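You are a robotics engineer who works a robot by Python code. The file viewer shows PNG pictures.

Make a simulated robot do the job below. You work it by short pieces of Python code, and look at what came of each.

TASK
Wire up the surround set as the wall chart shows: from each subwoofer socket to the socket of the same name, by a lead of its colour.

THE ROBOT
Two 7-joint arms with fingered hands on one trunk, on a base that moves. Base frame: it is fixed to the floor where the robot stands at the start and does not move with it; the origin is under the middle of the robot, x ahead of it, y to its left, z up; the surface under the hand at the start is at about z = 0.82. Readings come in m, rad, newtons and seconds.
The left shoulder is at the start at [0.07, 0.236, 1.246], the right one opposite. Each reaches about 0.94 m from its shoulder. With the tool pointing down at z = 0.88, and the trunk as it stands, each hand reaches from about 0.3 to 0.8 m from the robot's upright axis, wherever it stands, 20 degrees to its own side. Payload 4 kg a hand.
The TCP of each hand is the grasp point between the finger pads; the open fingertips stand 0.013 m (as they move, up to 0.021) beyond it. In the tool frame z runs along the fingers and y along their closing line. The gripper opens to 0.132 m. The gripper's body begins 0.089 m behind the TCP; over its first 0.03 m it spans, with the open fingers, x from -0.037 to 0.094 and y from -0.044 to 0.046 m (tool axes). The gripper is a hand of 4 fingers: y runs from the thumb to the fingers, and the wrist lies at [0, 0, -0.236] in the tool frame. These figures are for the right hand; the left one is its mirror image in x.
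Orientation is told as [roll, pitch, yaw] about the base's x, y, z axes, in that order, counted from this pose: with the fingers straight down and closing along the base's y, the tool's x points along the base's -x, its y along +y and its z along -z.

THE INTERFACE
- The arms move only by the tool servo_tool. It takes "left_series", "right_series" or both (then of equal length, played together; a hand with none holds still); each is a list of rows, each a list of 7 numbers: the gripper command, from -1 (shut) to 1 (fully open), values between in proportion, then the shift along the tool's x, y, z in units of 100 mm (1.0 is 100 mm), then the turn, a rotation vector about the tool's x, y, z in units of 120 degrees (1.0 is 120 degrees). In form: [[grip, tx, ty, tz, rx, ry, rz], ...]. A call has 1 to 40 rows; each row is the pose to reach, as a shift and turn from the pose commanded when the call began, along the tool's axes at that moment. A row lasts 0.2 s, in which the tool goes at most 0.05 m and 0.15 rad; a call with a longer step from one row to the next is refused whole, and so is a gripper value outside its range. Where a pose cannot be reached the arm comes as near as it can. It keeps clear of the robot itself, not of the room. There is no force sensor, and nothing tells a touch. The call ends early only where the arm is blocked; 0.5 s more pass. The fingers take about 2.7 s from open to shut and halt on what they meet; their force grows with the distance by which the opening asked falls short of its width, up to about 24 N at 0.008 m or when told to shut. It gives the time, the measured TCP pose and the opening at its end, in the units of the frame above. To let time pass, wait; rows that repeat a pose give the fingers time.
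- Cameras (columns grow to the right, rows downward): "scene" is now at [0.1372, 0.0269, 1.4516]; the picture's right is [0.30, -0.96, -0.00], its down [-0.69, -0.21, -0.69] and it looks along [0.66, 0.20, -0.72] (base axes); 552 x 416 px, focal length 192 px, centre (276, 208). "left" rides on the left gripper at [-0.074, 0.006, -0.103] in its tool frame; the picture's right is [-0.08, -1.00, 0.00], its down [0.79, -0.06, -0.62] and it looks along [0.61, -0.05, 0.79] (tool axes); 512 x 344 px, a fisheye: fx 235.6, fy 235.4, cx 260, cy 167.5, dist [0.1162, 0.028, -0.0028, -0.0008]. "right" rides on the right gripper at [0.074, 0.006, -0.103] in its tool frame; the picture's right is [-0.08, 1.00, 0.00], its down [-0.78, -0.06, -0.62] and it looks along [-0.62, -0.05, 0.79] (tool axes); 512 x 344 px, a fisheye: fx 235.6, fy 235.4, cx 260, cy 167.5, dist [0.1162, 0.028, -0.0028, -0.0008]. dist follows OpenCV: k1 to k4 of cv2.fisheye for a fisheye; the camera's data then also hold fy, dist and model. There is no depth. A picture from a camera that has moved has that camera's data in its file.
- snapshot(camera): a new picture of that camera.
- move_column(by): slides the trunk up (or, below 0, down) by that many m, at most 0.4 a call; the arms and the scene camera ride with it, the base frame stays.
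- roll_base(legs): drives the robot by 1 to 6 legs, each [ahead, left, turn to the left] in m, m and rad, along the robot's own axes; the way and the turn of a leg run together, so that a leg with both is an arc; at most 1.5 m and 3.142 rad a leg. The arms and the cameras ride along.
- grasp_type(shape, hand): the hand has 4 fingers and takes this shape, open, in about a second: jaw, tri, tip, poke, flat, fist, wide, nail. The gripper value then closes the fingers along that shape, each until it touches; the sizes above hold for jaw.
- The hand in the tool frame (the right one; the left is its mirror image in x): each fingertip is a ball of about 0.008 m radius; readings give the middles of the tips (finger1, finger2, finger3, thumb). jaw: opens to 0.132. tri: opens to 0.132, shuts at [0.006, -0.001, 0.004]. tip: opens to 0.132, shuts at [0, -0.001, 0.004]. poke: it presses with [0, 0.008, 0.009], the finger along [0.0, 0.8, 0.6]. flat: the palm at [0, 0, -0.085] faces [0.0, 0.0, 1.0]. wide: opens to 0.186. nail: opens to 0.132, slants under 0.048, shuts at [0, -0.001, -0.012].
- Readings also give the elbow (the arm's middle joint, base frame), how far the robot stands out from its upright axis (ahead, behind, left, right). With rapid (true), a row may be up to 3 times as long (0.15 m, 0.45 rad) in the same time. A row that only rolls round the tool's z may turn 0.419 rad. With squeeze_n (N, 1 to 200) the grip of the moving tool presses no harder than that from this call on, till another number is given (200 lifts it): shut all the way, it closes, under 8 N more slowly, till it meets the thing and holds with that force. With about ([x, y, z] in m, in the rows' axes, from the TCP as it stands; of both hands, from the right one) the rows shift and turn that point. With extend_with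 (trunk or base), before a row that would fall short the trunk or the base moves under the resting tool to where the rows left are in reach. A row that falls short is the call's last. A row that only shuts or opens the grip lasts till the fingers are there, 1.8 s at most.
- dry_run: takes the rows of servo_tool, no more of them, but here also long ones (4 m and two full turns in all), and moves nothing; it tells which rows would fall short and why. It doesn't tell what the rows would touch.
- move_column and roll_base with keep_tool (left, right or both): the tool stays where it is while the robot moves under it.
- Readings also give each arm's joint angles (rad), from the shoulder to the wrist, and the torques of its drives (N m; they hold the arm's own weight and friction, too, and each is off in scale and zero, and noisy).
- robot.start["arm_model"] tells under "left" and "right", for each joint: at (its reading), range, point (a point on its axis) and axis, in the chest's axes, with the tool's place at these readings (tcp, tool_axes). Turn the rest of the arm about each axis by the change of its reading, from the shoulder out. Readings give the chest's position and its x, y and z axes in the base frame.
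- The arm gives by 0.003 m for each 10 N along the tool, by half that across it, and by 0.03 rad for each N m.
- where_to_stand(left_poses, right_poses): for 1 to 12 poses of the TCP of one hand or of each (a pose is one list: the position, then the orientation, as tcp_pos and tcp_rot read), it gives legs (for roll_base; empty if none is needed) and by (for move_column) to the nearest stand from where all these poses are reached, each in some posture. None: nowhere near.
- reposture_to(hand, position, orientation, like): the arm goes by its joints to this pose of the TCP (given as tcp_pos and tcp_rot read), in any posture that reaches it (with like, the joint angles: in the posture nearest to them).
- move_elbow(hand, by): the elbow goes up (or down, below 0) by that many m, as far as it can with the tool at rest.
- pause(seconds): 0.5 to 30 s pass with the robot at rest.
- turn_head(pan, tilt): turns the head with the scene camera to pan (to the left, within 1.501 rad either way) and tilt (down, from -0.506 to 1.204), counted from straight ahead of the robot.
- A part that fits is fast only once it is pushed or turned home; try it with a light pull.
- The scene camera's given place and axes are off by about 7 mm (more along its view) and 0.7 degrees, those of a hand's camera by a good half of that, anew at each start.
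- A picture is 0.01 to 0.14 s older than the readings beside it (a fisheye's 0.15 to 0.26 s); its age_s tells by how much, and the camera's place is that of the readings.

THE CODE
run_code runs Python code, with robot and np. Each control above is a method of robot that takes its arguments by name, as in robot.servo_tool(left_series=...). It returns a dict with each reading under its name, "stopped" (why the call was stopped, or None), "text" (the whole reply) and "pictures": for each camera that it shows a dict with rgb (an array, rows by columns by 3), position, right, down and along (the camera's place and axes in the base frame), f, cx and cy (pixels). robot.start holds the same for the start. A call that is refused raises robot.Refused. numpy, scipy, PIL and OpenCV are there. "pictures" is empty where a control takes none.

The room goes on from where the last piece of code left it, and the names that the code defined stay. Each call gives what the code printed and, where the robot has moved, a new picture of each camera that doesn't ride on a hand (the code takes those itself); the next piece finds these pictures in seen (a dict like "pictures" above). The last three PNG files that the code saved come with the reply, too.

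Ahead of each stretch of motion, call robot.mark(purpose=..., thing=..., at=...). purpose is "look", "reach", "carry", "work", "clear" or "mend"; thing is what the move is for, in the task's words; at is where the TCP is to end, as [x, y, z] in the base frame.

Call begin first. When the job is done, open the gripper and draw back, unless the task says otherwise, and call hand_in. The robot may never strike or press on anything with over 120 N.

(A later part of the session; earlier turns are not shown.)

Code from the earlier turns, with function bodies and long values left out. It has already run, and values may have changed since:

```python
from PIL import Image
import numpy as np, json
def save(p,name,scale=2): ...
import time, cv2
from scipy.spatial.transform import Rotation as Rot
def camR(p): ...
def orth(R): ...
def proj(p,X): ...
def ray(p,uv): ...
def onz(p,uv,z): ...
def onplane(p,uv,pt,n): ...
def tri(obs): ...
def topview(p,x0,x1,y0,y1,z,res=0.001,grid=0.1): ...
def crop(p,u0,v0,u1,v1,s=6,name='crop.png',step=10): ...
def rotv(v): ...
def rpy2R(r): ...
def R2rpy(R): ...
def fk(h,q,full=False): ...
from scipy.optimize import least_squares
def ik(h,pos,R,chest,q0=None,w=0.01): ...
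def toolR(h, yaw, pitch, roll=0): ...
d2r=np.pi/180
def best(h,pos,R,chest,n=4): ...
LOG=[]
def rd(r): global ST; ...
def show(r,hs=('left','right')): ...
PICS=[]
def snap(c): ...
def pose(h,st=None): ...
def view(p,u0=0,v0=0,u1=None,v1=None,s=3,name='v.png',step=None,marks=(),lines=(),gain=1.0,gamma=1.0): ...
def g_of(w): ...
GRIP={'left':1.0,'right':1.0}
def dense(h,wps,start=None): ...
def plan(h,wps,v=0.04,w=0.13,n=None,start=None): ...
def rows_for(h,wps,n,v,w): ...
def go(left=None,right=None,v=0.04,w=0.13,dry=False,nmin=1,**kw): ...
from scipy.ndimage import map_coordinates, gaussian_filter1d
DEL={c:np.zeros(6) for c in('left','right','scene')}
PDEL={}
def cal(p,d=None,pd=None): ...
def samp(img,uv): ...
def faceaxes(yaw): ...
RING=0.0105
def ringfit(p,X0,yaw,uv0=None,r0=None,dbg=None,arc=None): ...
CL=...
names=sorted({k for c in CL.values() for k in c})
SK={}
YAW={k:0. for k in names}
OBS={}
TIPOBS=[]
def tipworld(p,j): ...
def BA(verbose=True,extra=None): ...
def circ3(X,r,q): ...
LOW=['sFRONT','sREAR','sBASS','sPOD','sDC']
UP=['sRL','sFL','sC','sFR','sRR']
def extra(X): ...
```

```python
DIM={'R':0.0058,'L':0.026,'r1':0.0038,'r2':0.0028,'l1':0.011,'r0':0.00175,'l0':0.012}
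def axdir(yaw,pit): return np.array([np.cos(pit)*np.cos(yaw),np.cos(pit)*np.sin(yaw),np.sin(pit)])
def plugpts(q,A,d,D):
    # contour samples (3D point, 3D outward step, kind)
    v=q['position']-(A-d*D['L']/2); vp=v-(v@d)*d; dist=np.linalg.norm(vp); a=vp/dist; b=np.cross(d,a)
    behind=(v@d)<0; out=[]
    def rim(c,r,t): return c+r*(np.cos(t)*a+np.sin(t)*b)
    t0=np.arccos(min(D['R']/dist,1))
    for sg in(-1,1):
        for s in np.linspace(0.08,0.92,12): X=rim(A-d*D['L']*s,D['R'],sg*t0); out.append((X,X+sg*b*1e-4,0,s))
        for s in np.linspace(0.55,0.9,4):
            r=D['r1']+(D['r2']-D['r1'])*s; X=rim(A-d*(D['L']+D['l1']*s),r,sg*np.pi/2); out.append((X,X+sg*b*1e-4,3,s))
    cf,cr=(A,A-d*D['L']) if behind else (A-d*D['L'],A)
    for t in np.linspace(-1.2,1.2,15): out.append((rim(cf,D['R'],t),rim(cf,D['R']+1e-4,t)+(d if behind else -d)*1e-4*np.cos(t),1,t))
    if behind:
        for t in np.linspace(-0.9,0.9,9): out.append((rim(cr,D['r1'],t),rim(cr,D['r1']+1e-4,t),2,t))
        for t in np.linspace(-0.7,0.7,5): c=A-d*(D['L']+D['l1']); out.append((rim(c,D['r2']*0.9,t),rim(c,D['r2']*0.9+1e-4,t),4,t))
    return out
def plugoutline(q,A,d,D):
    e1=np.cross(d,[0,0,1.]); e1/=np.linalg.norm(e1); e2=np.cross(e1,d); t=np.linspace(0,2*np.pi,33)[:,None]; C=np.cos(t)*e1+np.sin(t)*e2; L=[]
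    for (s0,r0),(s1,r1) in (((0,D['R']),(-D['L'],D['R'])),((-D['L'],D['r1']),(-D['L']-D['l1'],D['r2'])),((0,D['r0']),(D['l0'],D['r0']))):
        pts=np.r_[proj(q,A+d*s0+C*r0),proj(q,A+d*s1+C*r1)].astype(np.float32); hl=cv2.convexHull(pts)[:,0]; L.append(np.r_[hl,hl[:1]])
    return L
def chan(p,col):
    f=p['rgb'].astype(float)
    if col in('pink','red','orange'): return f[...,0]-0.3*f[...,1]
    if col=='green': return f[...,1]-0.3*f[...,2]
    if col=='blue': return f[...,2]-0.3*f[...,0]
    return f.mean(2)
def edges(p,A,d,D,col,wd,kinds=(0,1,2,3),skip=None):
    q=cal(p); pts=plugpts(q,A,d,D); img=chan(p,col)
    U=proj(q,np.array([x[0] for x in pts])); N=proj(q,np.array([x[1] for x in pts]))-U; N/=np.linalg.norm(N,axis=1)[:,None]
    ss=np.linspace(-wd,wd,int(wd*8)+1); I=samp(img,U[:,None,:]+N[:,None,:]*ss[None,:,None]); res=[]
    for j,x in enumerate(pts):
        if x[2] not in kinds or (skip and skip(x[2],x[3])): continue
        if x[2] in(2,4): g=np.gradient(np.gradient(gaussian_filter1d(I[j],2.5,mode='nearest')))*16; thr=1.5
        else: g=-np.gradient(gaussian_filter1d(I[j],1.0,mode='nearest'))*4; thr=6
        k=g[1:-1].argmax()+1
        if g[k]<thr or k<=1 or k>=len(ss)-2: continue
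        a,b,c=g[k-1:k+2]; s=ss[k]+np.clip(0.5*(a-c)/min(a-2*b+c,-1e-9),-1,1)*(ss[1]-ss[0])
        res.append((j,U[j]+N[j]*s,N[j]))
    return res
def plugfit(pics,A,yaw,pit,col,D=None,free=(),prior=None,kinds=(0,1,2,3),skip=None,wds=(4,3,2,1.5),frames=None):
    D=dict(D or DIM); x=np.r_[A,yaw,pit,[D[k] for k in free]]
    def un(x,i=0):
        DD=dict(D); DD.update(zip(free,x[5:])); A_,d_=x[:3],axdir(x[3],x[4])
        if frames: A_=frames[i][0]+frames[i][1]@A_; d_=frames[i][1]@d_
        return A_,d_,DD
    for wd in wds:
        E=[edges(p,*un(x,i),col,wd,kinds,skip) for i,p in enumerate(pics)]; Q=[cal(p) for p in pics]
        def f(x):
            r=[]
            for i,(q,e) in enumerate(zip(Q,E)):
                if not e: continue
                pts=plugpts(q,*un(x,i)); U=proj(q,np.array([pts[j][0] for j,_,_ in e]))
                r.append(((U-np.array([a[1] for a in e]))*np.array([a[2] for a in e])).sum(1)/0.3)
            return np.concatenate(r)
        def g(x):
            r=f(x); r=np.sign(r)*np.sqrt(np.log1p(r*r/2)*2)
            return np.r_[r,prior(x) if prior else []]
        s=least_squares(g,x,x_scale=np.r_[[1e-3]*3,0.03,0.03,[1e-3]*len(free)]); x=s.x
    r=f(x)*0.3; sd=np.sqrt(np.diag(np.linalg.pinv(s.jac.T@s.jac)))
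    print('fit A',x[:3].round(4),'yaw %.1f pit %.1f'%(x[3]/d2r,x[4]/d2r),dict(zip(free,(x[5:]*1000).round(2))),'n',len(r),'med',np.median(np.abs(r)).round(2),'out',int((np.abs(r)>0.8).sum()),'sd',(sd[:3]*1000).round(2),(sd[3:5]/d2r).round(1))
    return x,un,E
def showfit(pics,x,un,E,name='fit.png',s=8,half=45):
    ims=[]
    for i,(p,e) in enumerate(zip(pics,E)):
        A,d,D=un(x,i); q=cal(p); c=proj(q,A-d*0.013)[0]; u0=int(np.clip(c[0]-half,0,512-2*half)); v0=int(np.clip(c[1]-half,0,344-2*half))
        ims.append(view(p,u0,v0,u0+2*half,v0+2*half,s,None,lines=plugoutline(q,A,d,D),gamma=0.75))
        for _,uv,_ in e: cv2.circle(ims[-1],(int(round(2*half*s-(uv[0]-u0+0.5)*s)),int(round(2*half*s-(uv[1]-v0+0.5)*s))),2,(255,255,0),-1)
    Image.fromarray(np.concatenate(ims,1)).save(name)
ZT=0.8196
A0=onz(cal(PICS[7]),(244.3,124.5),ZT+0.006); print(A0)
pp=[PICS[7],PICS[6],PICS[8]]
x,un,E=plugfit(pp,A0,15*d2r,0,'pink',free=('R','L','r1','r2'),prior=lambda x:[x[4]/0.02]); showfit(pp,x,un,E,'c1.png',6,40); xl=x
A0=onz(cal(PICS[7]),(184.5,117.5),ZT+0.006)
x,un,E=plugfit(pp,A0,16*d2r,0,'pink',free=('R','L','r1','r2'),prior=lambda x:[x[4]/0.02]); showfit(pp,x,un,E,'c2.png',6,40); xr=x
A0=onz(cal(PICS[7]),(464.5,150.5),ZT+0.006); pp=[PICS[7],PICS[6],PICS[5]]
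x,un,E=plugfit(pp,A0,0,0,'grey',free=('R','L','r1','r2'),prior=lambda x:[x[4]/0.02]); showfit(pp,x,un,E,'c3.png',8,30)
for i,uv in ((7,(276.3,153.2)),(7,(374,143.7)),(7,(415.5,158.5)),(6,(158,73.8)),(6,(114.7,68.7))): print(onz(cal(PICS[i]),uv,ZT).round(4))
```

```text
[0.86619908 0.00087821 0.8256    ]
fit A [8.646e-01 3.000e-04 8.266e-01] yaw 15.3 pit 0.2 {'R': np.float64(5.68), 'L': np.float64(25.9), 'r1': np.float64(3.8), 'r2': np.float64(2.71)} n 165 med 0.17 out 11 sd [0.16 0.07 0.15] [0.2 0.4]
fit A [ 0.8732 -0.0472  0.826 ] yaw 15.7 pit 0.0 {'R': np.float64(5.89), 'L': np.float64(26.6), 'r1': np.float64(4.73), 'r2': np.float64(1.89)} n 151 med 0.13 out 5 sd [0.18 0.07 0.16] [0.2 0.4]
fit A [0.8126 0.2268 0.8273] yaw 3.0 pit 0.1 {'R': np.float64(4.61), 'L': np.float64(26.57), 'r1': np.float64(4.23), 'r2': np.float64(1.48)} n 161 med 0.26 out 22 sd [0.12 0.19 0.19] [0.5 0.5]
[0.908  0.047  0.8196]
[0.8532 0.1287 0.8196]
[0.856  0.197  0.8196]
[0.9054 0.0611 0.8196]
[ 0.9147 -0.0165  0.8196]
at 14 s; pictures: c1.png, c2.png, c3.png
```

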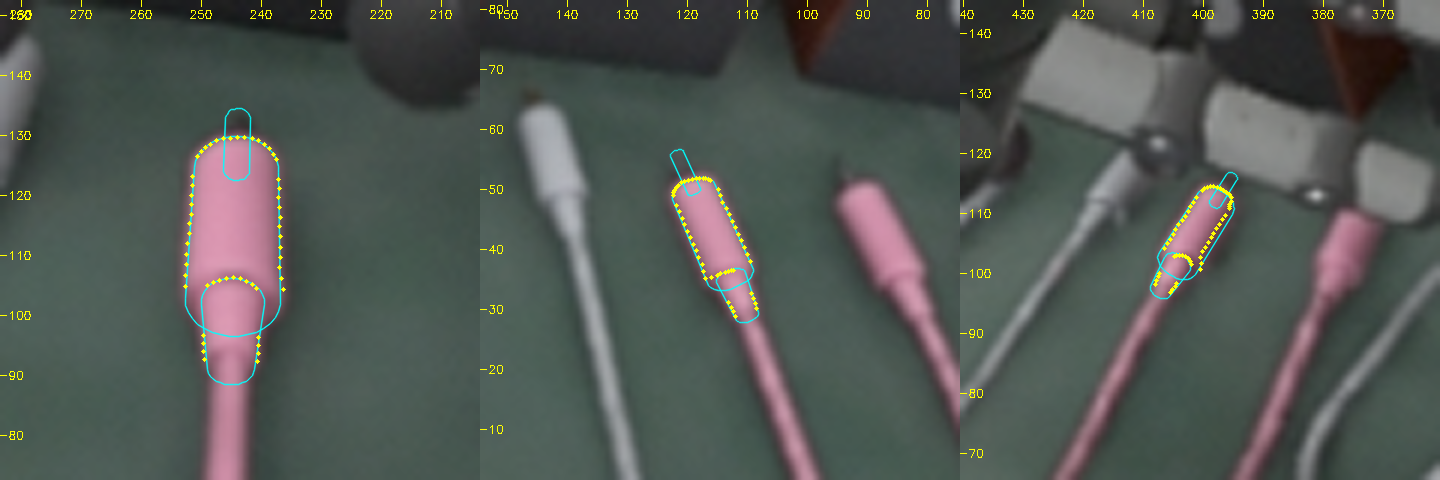

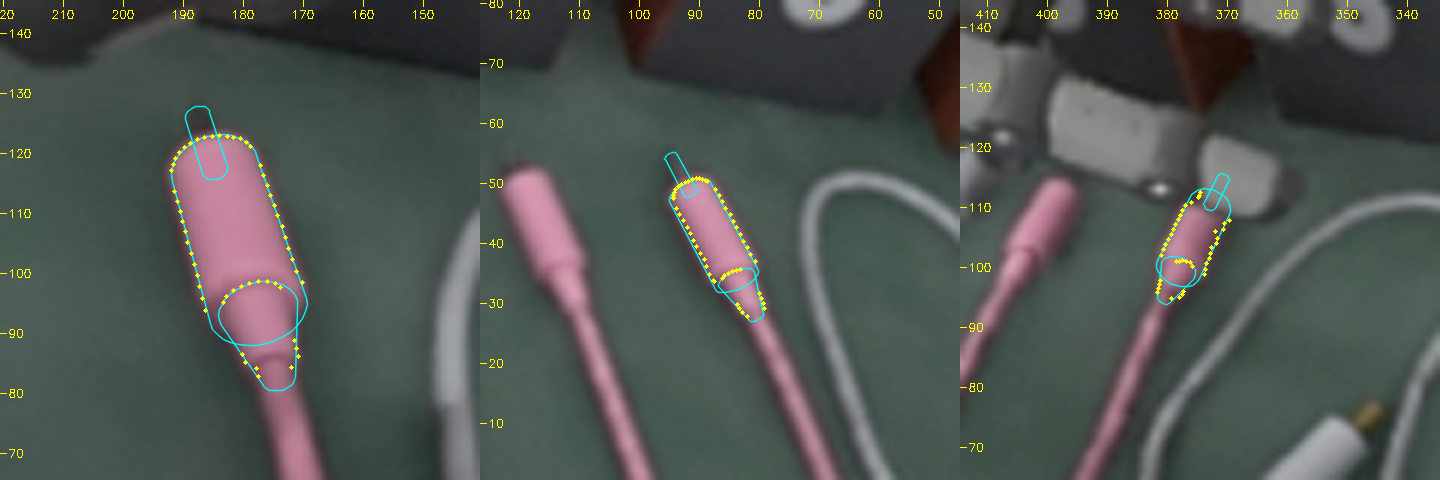

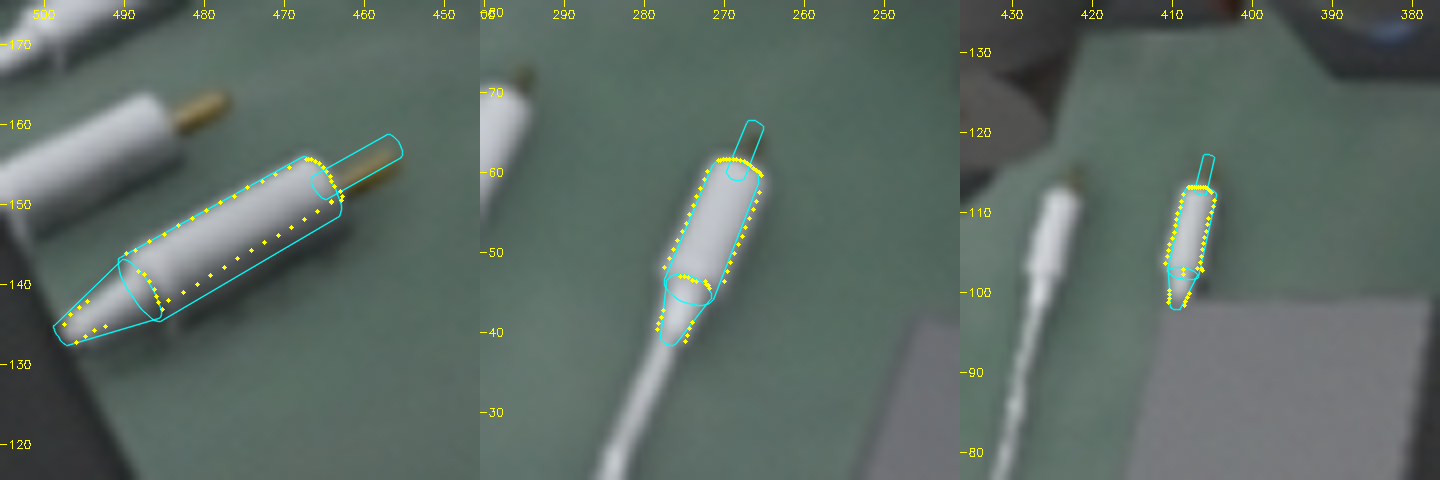

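```python
ZT=0.820
PIN=np.array([0,-0.0005,0.0048])
def grasp_pose(h,A,yaw,pitch=25*d2r,roll=0,back=0.019,zc=0.0087):
    R=toolR(h,yaw,pitch,roll); c=np.array(A,float)-back*axdir(yaw,0); c[2]=ZT+zc
    return c-R@PIN,R
pg,Rg=grasp_pose('left',xl[:3],xl[3]); print(pg)
r=go(left=[(pg+np.array([-0.004,-0.001,0.018]),Rg),(pg,Rg)],v=0.02)
show(r,('left',))
pl=snap('left'); q=cal(pl)
view(pl,140,90,370,230,6,'c1.png',lines=plugoutline(q,xl[:3],axdir(xl[3],0),DIM)+[circ3(tipworld(pl,j),0.008,q) for j in (0,1,2,3)],gamma=0.7)
pr=snap('right'); view(pr,330,70,512,200,7,'c2.png',gamma=0.7)
print([tipworld(pl,j).round(4) for j in range(4)])
```

```text
[ 0.84441048 -0.00570247  0.83305028]
left 5 rows; err mm [ 1.8 -0.8  3.2] rot mrad [ 7.  1. -5.] open 0.0304 stopped None
t 15.1 stopped None base [0.0982, 0.0017, -0.001] chest [0.102, -0.0022, 1.2452]
left pos [0.8462, -0.0065, 0.8363] rot [-0.008, 0.437, -2.883] open 0.0304 
   q [1.497, -0.281, -2.204, 0.525, -1.011, 0.066, 1.234] elbow [0.4921, 0.1175, 1.2026] 
   tips [[-0.0234, 0.1023, -0.0126], [0.0006, 0.023, 0.0052], [0.0231, 0.1016, -0.012], [-0.0006, -0.0252, 0.0034]] 
   tq [26.66, 0.1, 3.36, -2.35, 0.61, 0.18, -0.05]
[array([ 0.8471, -0.1122,  0.8371]), array([ 0.8548, -0.028 ,  0.8317]), array([ 0.8879, -0.1007,  0.8562]), array([0.8405, 0.0181, 0.8331])]
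at 15 s; pictures: scene, c1.png, c2.png
```

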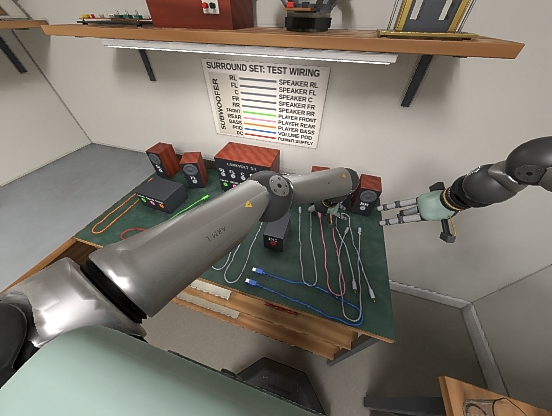

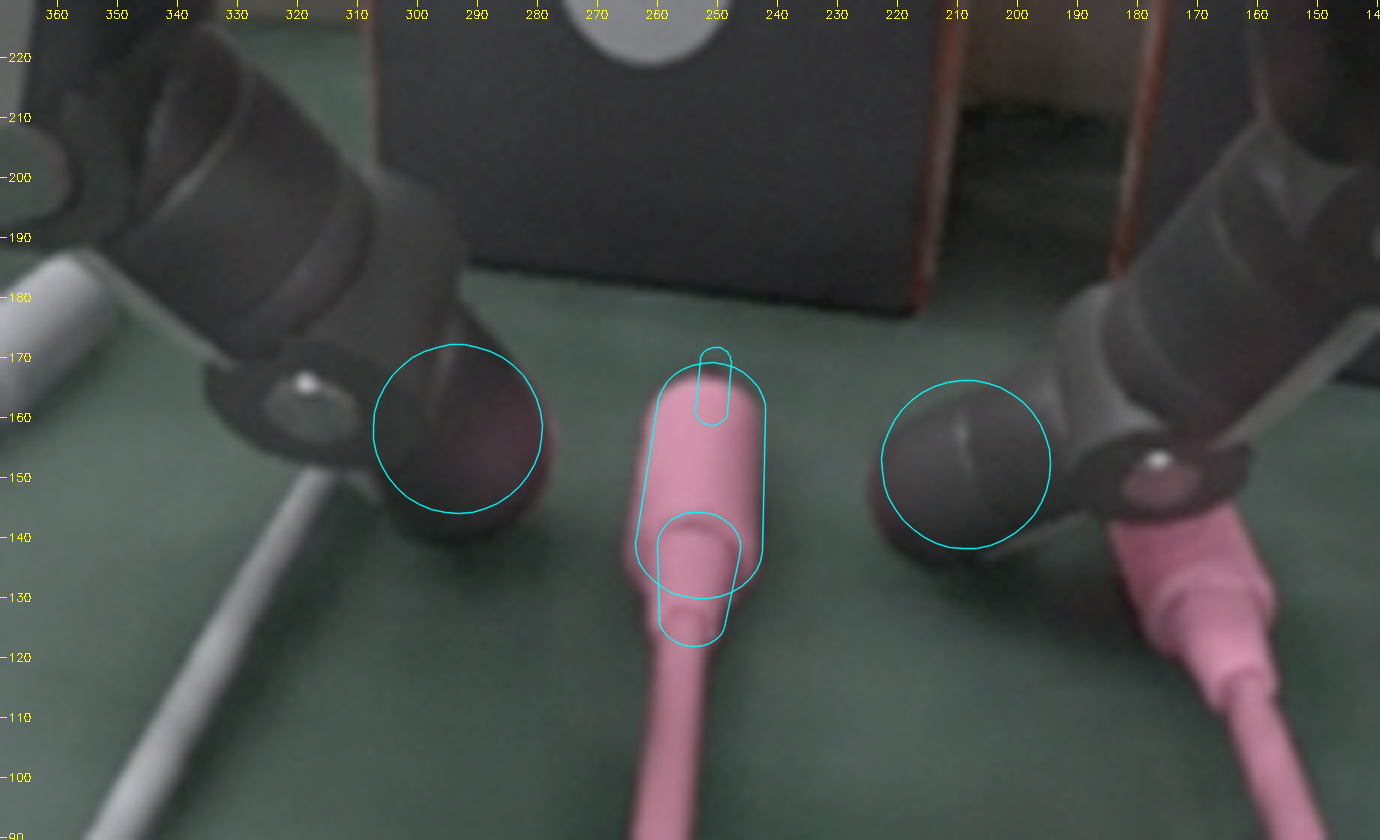

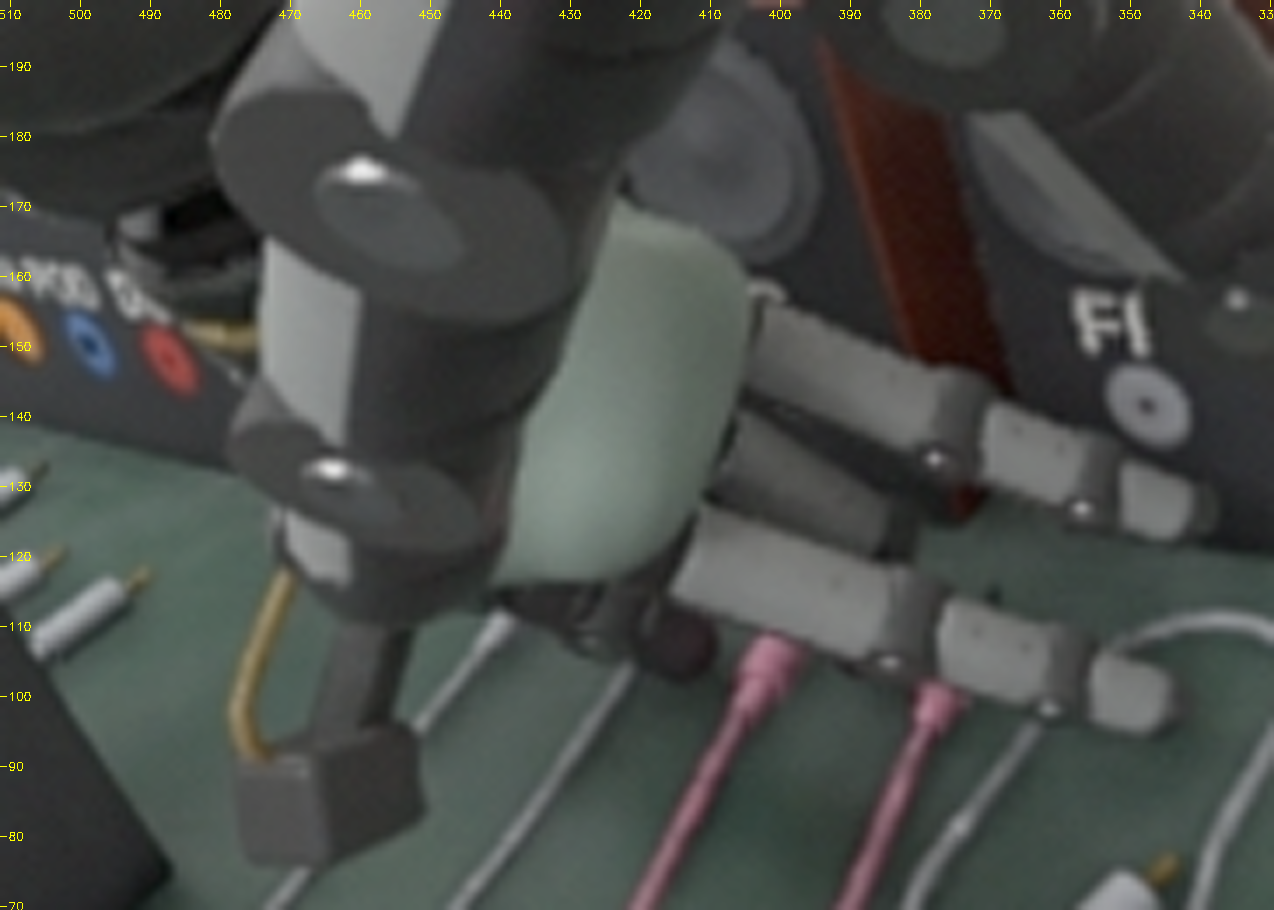

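```python
for p in PICS:
    if p['cam']!='scene':
        P_,R_=pose(p['cam'],p['st']); print(p['id'],p['cam'],(R_.T@(p['position']-P_)*1000).round(2),(Rot.from_matrix(R_.T@orth(camR(p))).as_rotvec()*1000).round(1),p['age_s'])
pl2=snap('left'); print(pl['position'],pl2['position'],pl['along'],pl2['along'],pl2['age_s'])
print(np.abs(pl2['rgb'].astype(float)-pl['rgb']).mean())
r=robot.snapshot(camera='left'); print(r['text'])
```

```text
1 left [ -73.99    7.49 -103.66] [ -506.6   545.7 -1583.3] 0.178
2 right [  75.6     6.5  -103.93] [-504.  -545.4 1580.4] 0.24
4 left [ -74.71    6.94 -102.98] [ -505.6   544.7 -1580.9] 0.187
5 right [  76.69    8.95 -102.98] [-502.2 -547.8 1582.4] 0.216
6 left [ -74.32    5.76 -102.93] [ -502.5   541.6 -1581.9] 0.186
7 left [ -75.04    5.54 -102.48] [ -505.5   547.  -1581.2] 0.181
8 right [  74.37    8.05 -104.41] [-501.  -546.5 1582.6] 0.244
10 left [ -75.8    4.9 -100.9] [ -505.4   545.8 -1583.7] 0.187
11 right [  74.05    5.03 -104.16] [-504.  -544.6 1583.5] 0.217
[ 0.74   -0.0405  0.8956] [ 0.74   -0.0405  0.8956] [ 0.8465  0.2804 -0.4525] [ 0.8465  0.2804 -0.4525] 0.187
2.061797859132752
taken
at 15 s; pictures: none, as the robot has not moved
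```

```python
for i in (8,11):
    p=PICS[i]; print(i,p['position'],p['right'],p['along'],p['st']['right_tcp_pos'],p['st']['right_tcp_rot'],p['st']['right_joint angles'],p['st']['chest position'],p['st']['chest axes'],p['st']['robot x, y, heading'])
    for k in ('RR','FR'):
        uv=ringfit(p,SK[k],0)[0]; print('  ',k,uv.round(2),'pred',proj(cal(p,pd=np.zeros(6)),SK[k]).round(2))
for l in LOG: print(l['time'],l['right_tcp_pos'],l['right_tcp_rot'],l['left_tcp_pos'],l['left_tcp_rot'],l['chest position'],l['robot x, y, heading'])
p=PICS[10]
for k in ('C','POD','sDC','sRR','RR','sPOD','sFR'):
    uv,r,n,_=ringfit(p,SK[k],YAW[k]); print('  ',k,uv.round(2),'pred',proj(cal(p,pd=np.zeros(6)),SK[k]).round(2),n,round(r*1000,2))
view(p,s=3,name='left.png')
```

```text
8 [ 0.6308 -0.2935  1.0724] [-0.1933  0.9806  0.0304] [ 0.8715  0.1858 -0.4539] [0.7406, -0.2718, 1.0094] [-0.001, -0.438, 0.268] [2.096, 0.853, -2.162, 1.792, -0.965, 0.021, 0.665] [0.1035, -0.0017, 1.246] [[1.0, 0.0009, -0.0042], [-0.0009, 1.0, 0.0014], [0.0042, -0.0014, 1.0]] [0.0982, 0.0017, -0.001]
   RR [296.96 132.  ] pred [[296.82 131.54]]
   FR [348.24 141.62] pred [[348.23 141.28]]
11 [ 0.6301 -0.2943  1.0714] [-0.1934  0.9806  0.0306] [ 0.8717  0.1861 -0.4532] [0.7388, -0.2701, 1.0085] [-0.004, -0.438, 0.268] [2.094, 0.852, -2.162, 1.794, -0.965, 0.019, 0.667] [0.102, -0.0022, 1.2452] [[1.0, 0.001, -0.003], [-0.001, 1.0, 0.0016], [0.003, -0.0016, 1.0]] [0.0982, 0.0017, -0.001]
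   RR [295.99 131.84] pred [[297.18 132.21]]
   FR [347.49 141.55] pred [[348.5  141.87]]
0.9 [0.5482, -0.1157, 1.2144] [-0.001, 0.001, 0.0] [0.5017, 0.3851, 1.2104] [-0.004, 0.002, 0.0] [0.0044, 0.0007, 1.2454] [-0.0002, 0.0028, 0.0]
1.8 [0.5482, -0.1157, 1.2144] [-0.001, 0.001, 0.0] [0.5017, 0.3851, 1.2104] [-0.004, 0.002, 0.0] [0.0044, 0.0007, 1.2454] [-0.0002, 0.0028, 0.0]
3.7 [0.6467, -0.1156, 1.214] [-0.001, 0.003, 0.002] [0.5997, 0.3855, 1.2095] [-0.004, 0.002, 0.002] [0.1035, 0.0015, 1.2451] [0.0985, 0.0017, -0.003]
10.3 [0.6466, -0.1149, 1.2145] [-0.001, 0.001, 0.0] [0.7097, 0.1801, 1.0611] [0.005, 0.439, -2.877] [0.1035, 0.0013, 1.2449] [0.0983, 0.0017, -0.001]
13.7 [0.7406, -0.2718, 1.0094] [-0.001, -0.438, 0.268] [0.8248, -0.0047, 0.8788] [-0.003, 0.435, -2.882] [0.1035, -0.0017, 1.246] [0.0982, 0.0017, -0.001]
15.1 [0.7388, -0.2701, 1.0085] [-0.004, -0.438, 0.268] [0.8462, -0.0065, 0.8363] [-0.008, 0.437, -2.883] [0.102, -0.0022, 1.2452] [0.0982, 0.0017, -0.001]
   C [262.24 233.26] pred [[260.93 235.35]] 41 11.53
   POD [439.98 228.34] pred [[439.83 229.9 ]] 54 10.75
   sDC [470.18 236.83] pred [[470.14 237.76]] 67 11.44
   sRR [482.19 291.43] pred [[482.08 292.63]] 72 11.32
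   RR [ -7.85 188.44] pred [[-11.1  190.84]] 32 10.63
   sPOD [488.01 237.27] pred [[488.12 238.07]] 49 11.43
   sFR [499.87 286.38] pred [[499.79 287.41]] 72 11.43
at 15 s; pictures: left.png
```

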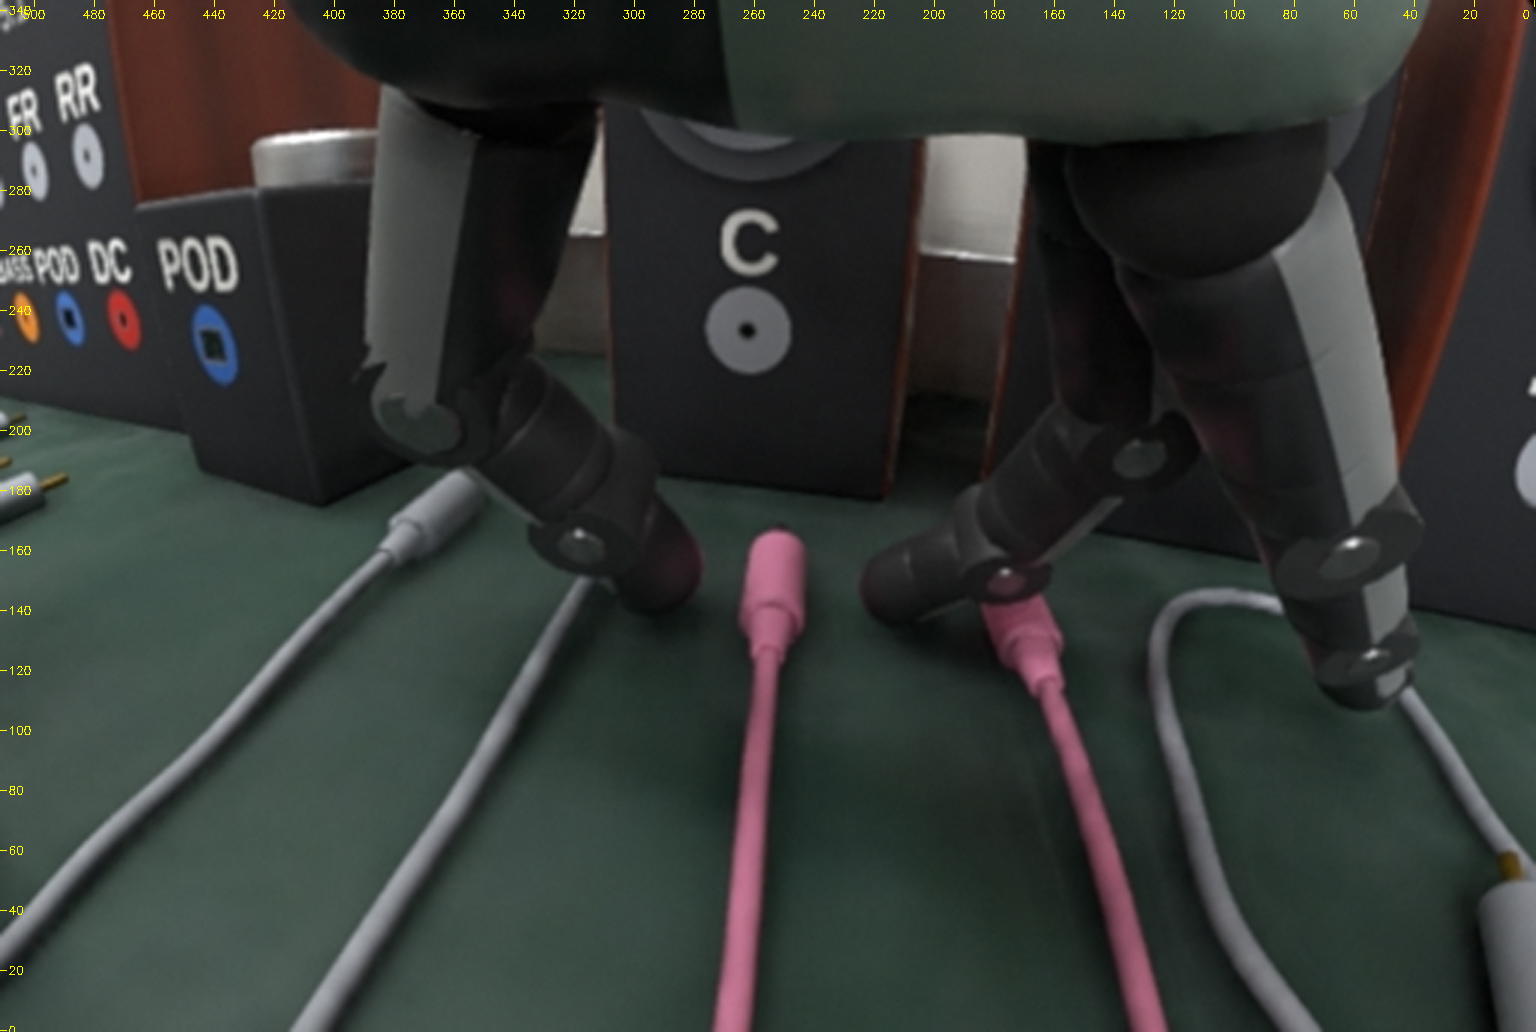

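```python
def hold(h,g,n=1,**kw):
    r=rd(robot.servo_tool(**{h+'_series':[[g,0,0,0,0,0,0]]*n},**kw)); GRIP[h]=g; return r
r=hold('left',-1.0,1,squeeze_n=15)
show(r,('left',))
pl=snap('left'); q=cal(pl)
view(pl,170,100,340,200,8,'c1.png',gamma=0.7)
```

```text
t 15.8 stopped None base [0.0982, 0.0018, -0.001] chest [0.1021, -0.0018, 1.245]
left pos [0.8453, -0.004, 0.8346] rot [-0.01, 0.438, -2.881] open 0.0214 
   q [1.497, -0.283, -2.208, 0.524, -1.014, 0.066, 1.234] elbow [0.4921, 0.1175, 1.2026] 
   tips [[-0.0234, 0.1023, -0.0126], [0.0, 0.0167, 0.005], [0.0231, 0.1016, -0.012], [0.0002, -0.0219, 0.0043]] 
   tq [26.36, -0.96, 4.13, -2.83, 1.13, 0.47, -0.1]
at 16 s; pictures: scene, c1.png
```

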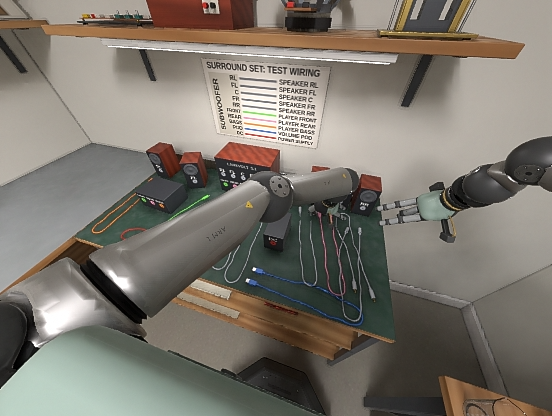

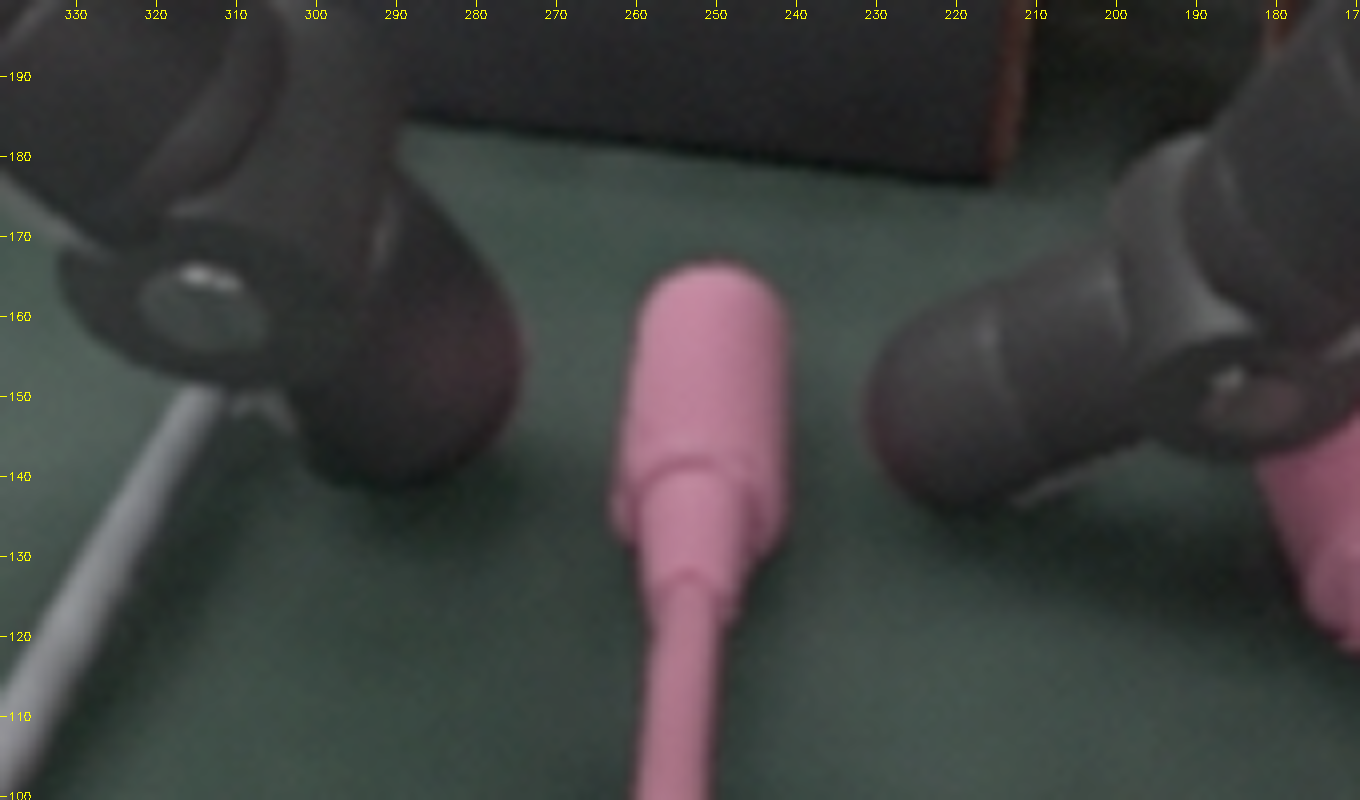

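```python
pl=snap('left'); view(pl,170,100,340,200,8,'c1.png',gamma=0.7)
r=robot.dry_run(left_series=[[-1,0,0,0,0,0,0]]); print(r['text'])
```

```text
every row is in reach
left fingertips at the last pose, as now bent (base frame): [[0.846, -0.112, 0.833], [0.851, -0.022, 0.827], [0.886, -0.101, 0.852], [0.84, 0.015, 0.828]]
at 16 s; pictures: scene, c1.png
```

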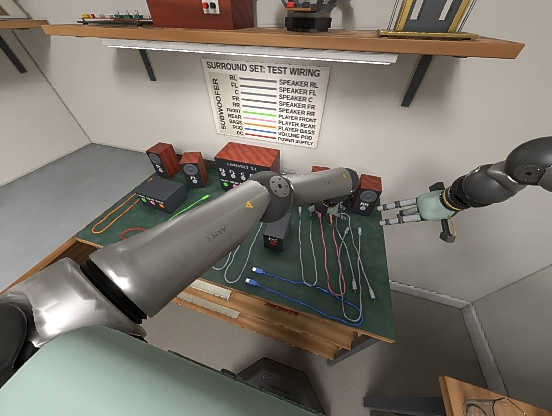

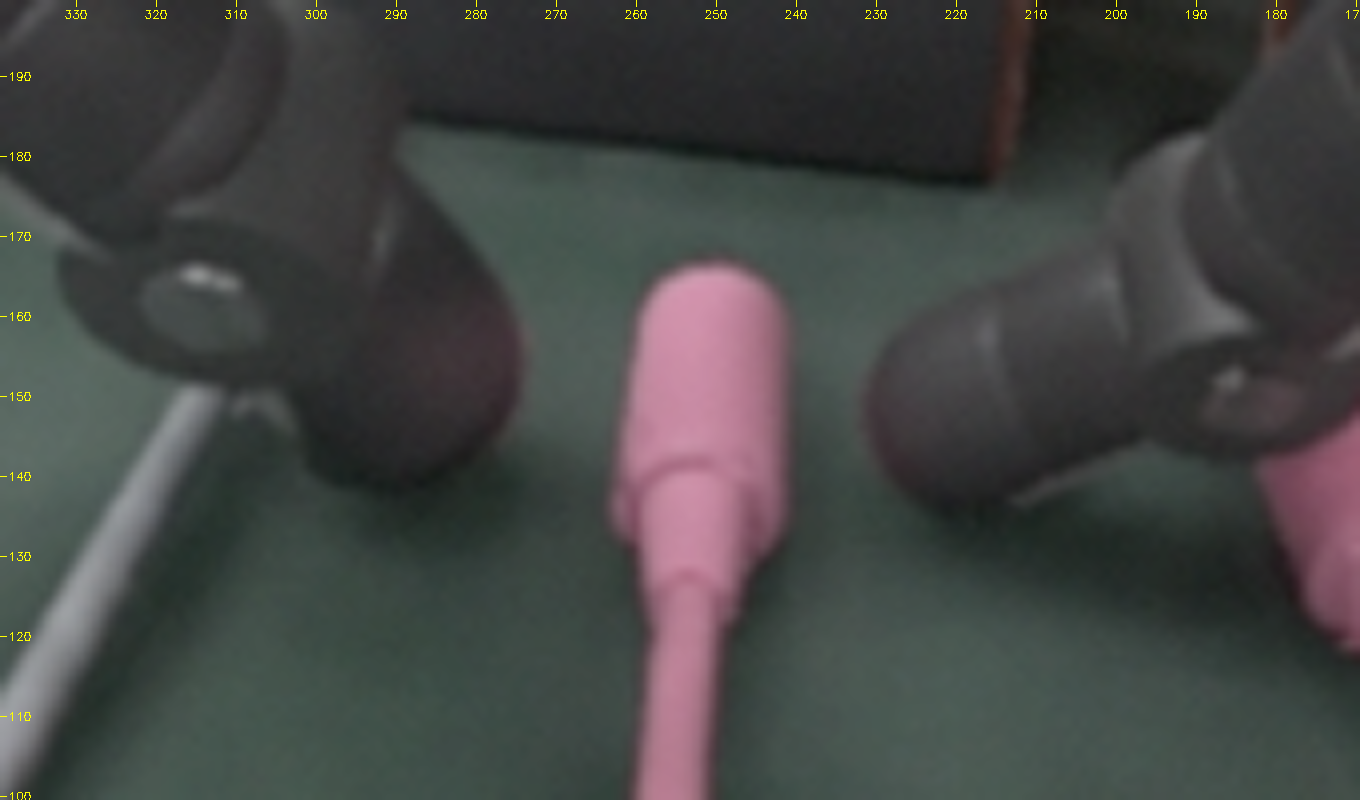

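```python
def rel(h,steps,**kw):
    # steps: (grip, world shift[, world rotvec]) from the commanded pose
    R_=pose(h)[1]; rows=[]
    for s in steps:
        rv=np.array(s[2],float) if len(s)>2 else np.zeros(3)
        rows.append([float(s[0])]+[float(a) for a in R_.T@np.array(s[1],float)*10]+[float(a) for a in R_.T@rv/(2*np.pi/3)])
    r=rd(robot.servo_tool(**{h+'_series':rows},**kw)); GRIP[h]=rows[-1][0]; return r
r=rel('left',[(-1,(0,0,0.0015)),(-1,(0,0,0.0028)),(-1,(0,0,0.0028))],squeeze_n=15)
show(r,('left',))
pl=snap('left'); view(pl,170,100,340,200,8,'c1.png',gamma=0.7)
print(robot.dry_run(left_series=[[-1,0,0,0,0,0,0]])['text'])
```

```text
t 16.9 stopped None base [0.0983, 0.0017, -0.003] chest [0.1029, -0.0022, 1.2453]
left pos [0.8462, -0.0055, 0.8359] rot [-0.008, 0.436, -2.881] open 0.0043 
   q [1.503, -0.276, -2.201, 0.538, -1.014, 0.061, 1.237] elbow [0.4934, 0.119, 1.2038] 
   tips [[-0.0234, 0.0987, -0.0091], [-0.0004, 0.0054, 0.0054], [0.0228, 0.0987, -0.0093], [-0.001, -0.0151, 0.0036]] 
   tq [29.18, -0.43, 4.25, -3.23, 0.61, 0.05, -0.03]
every row is in reach
left fingertips at the last pose, as now bent (base frame): [[0.846, -0.108, 0.833], [0.848, -0.012, 0.83], [0.887, -0.097, 0.852], [0.842, 0.008, 0.831]]
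at 17 s; pictures: scene, c1.png
```

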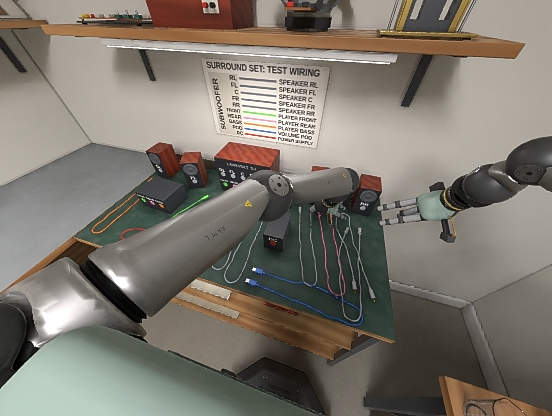

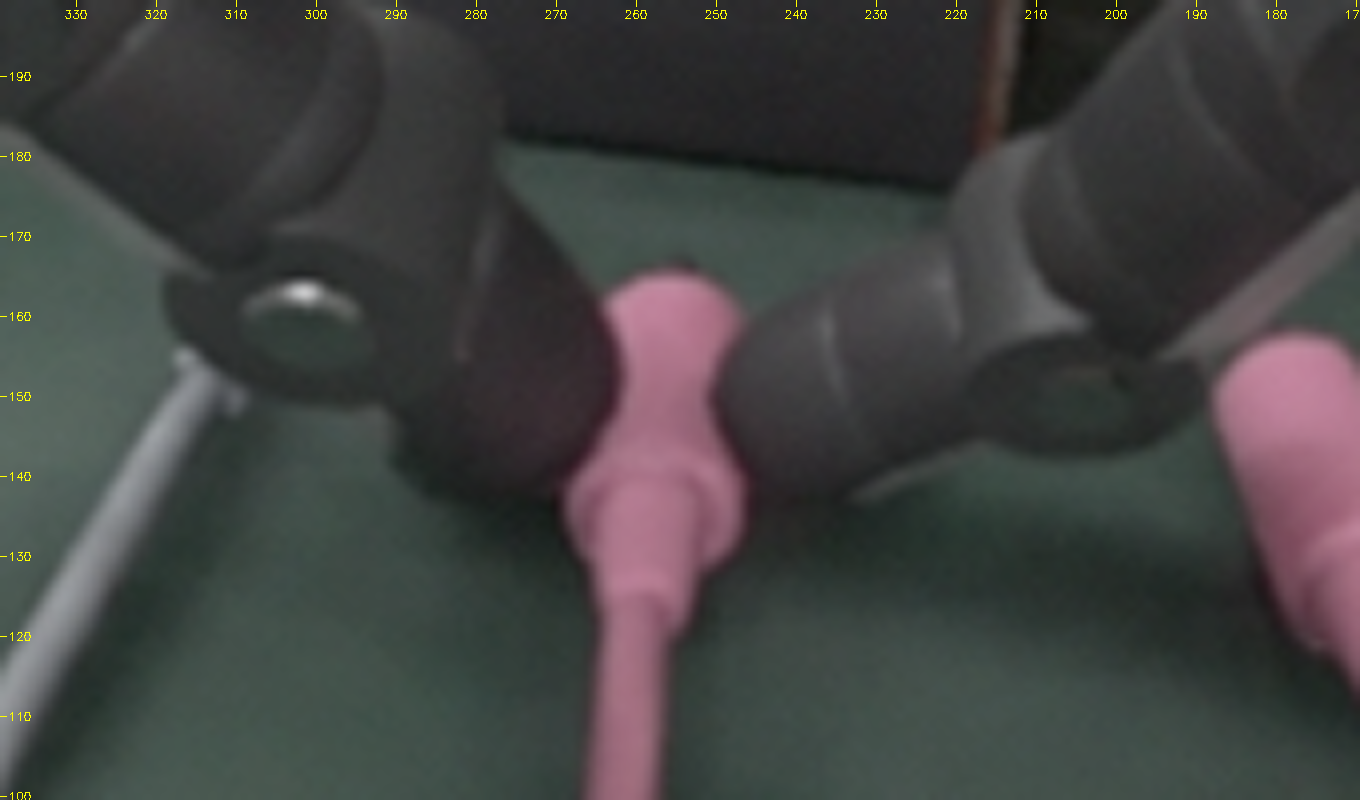

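```python
pl=snap('left'); q=cal(pl); view(pl,210,110,310,190,12,'c1.png',gamma=0.6)
pr=snap('right'); view(pr,360,80,440,130,14,'c2.png',gamma=0.7)
print(robot.dry_run(left_series=[[-1,0,0,0,0,0,0]])['text'])
```

```text
every row is in reach
left fingertips at the last pose, as now bent (base frame): [[0.846, -0.108, 0.833], [0.848, -0.012, 0.83], [0.887, -0.097, 0.852], [0.842, 0.008, 0.831]]
at 17 s; pictures: scene, c1.png, c2.png
```

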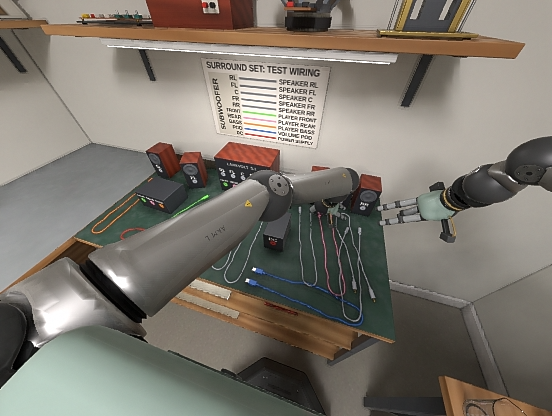

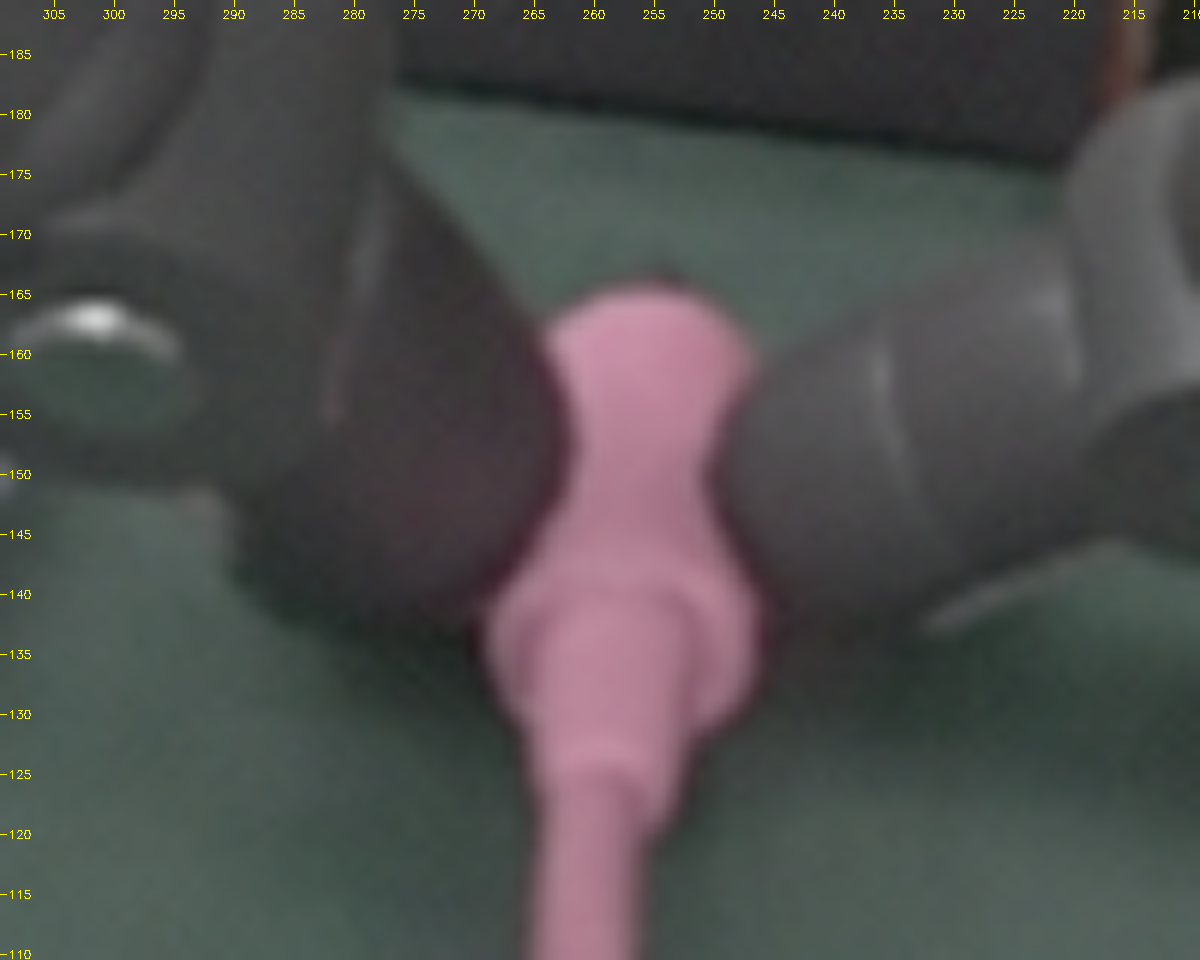

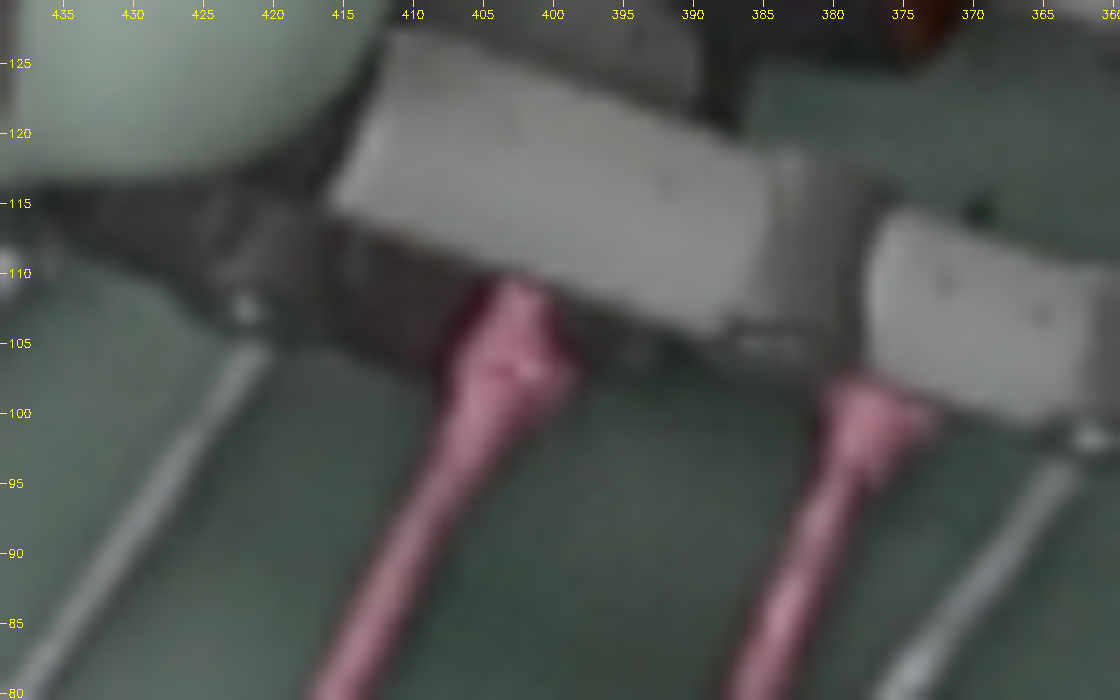

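```python
robot.mark(purpose='carry',thing='pink lead',at=[0.63,0.73,0.87])
r=rel('left',[(-1,(0,0,0.005)),(-1,(-0.001,0,0.013)),(-1,(-0.004,0.002,0.026)),(-1,(-0.010,0.005,0.042)),(-1,(-0.015,0.008,0.052))])
show(r,('left',))
pl=snap('left'); q=cal(pl); view(pl,210,110,310,190,12,'c1.png',gamma=0.6)
pr=snap('right'); view(pr,340,60,470,170,10,'c2.png',gamma=0.7)
```

```text
t 18.4 stopped None base [0.0982, 0.0017, -0.001] chest [0.1034, -0.0021, 1.2453]
left pos [0.8305, 0.0022, 0.8871] rot [-0.005, 0.436, -2.873] open 0.0 
   q [1.644, -0.136, -2.08, 0.852, -1.101, -0.037, 1.328] elbow [0.5115, 0.1604, 1.2574] 
   tips [[-0.0232, 0.1026, -0.0129], [0.0005, 0.0047, 0.0063], [0.0229, 0.1033, -0.0135], [0.0002, -0.0086, 0.0042]] 
   tq [31.67, 0.87, 5.15, -4.3, 0.37, -0.26, -0.11]
at 18 s; pictures: scene, c1.png, c2.png
```

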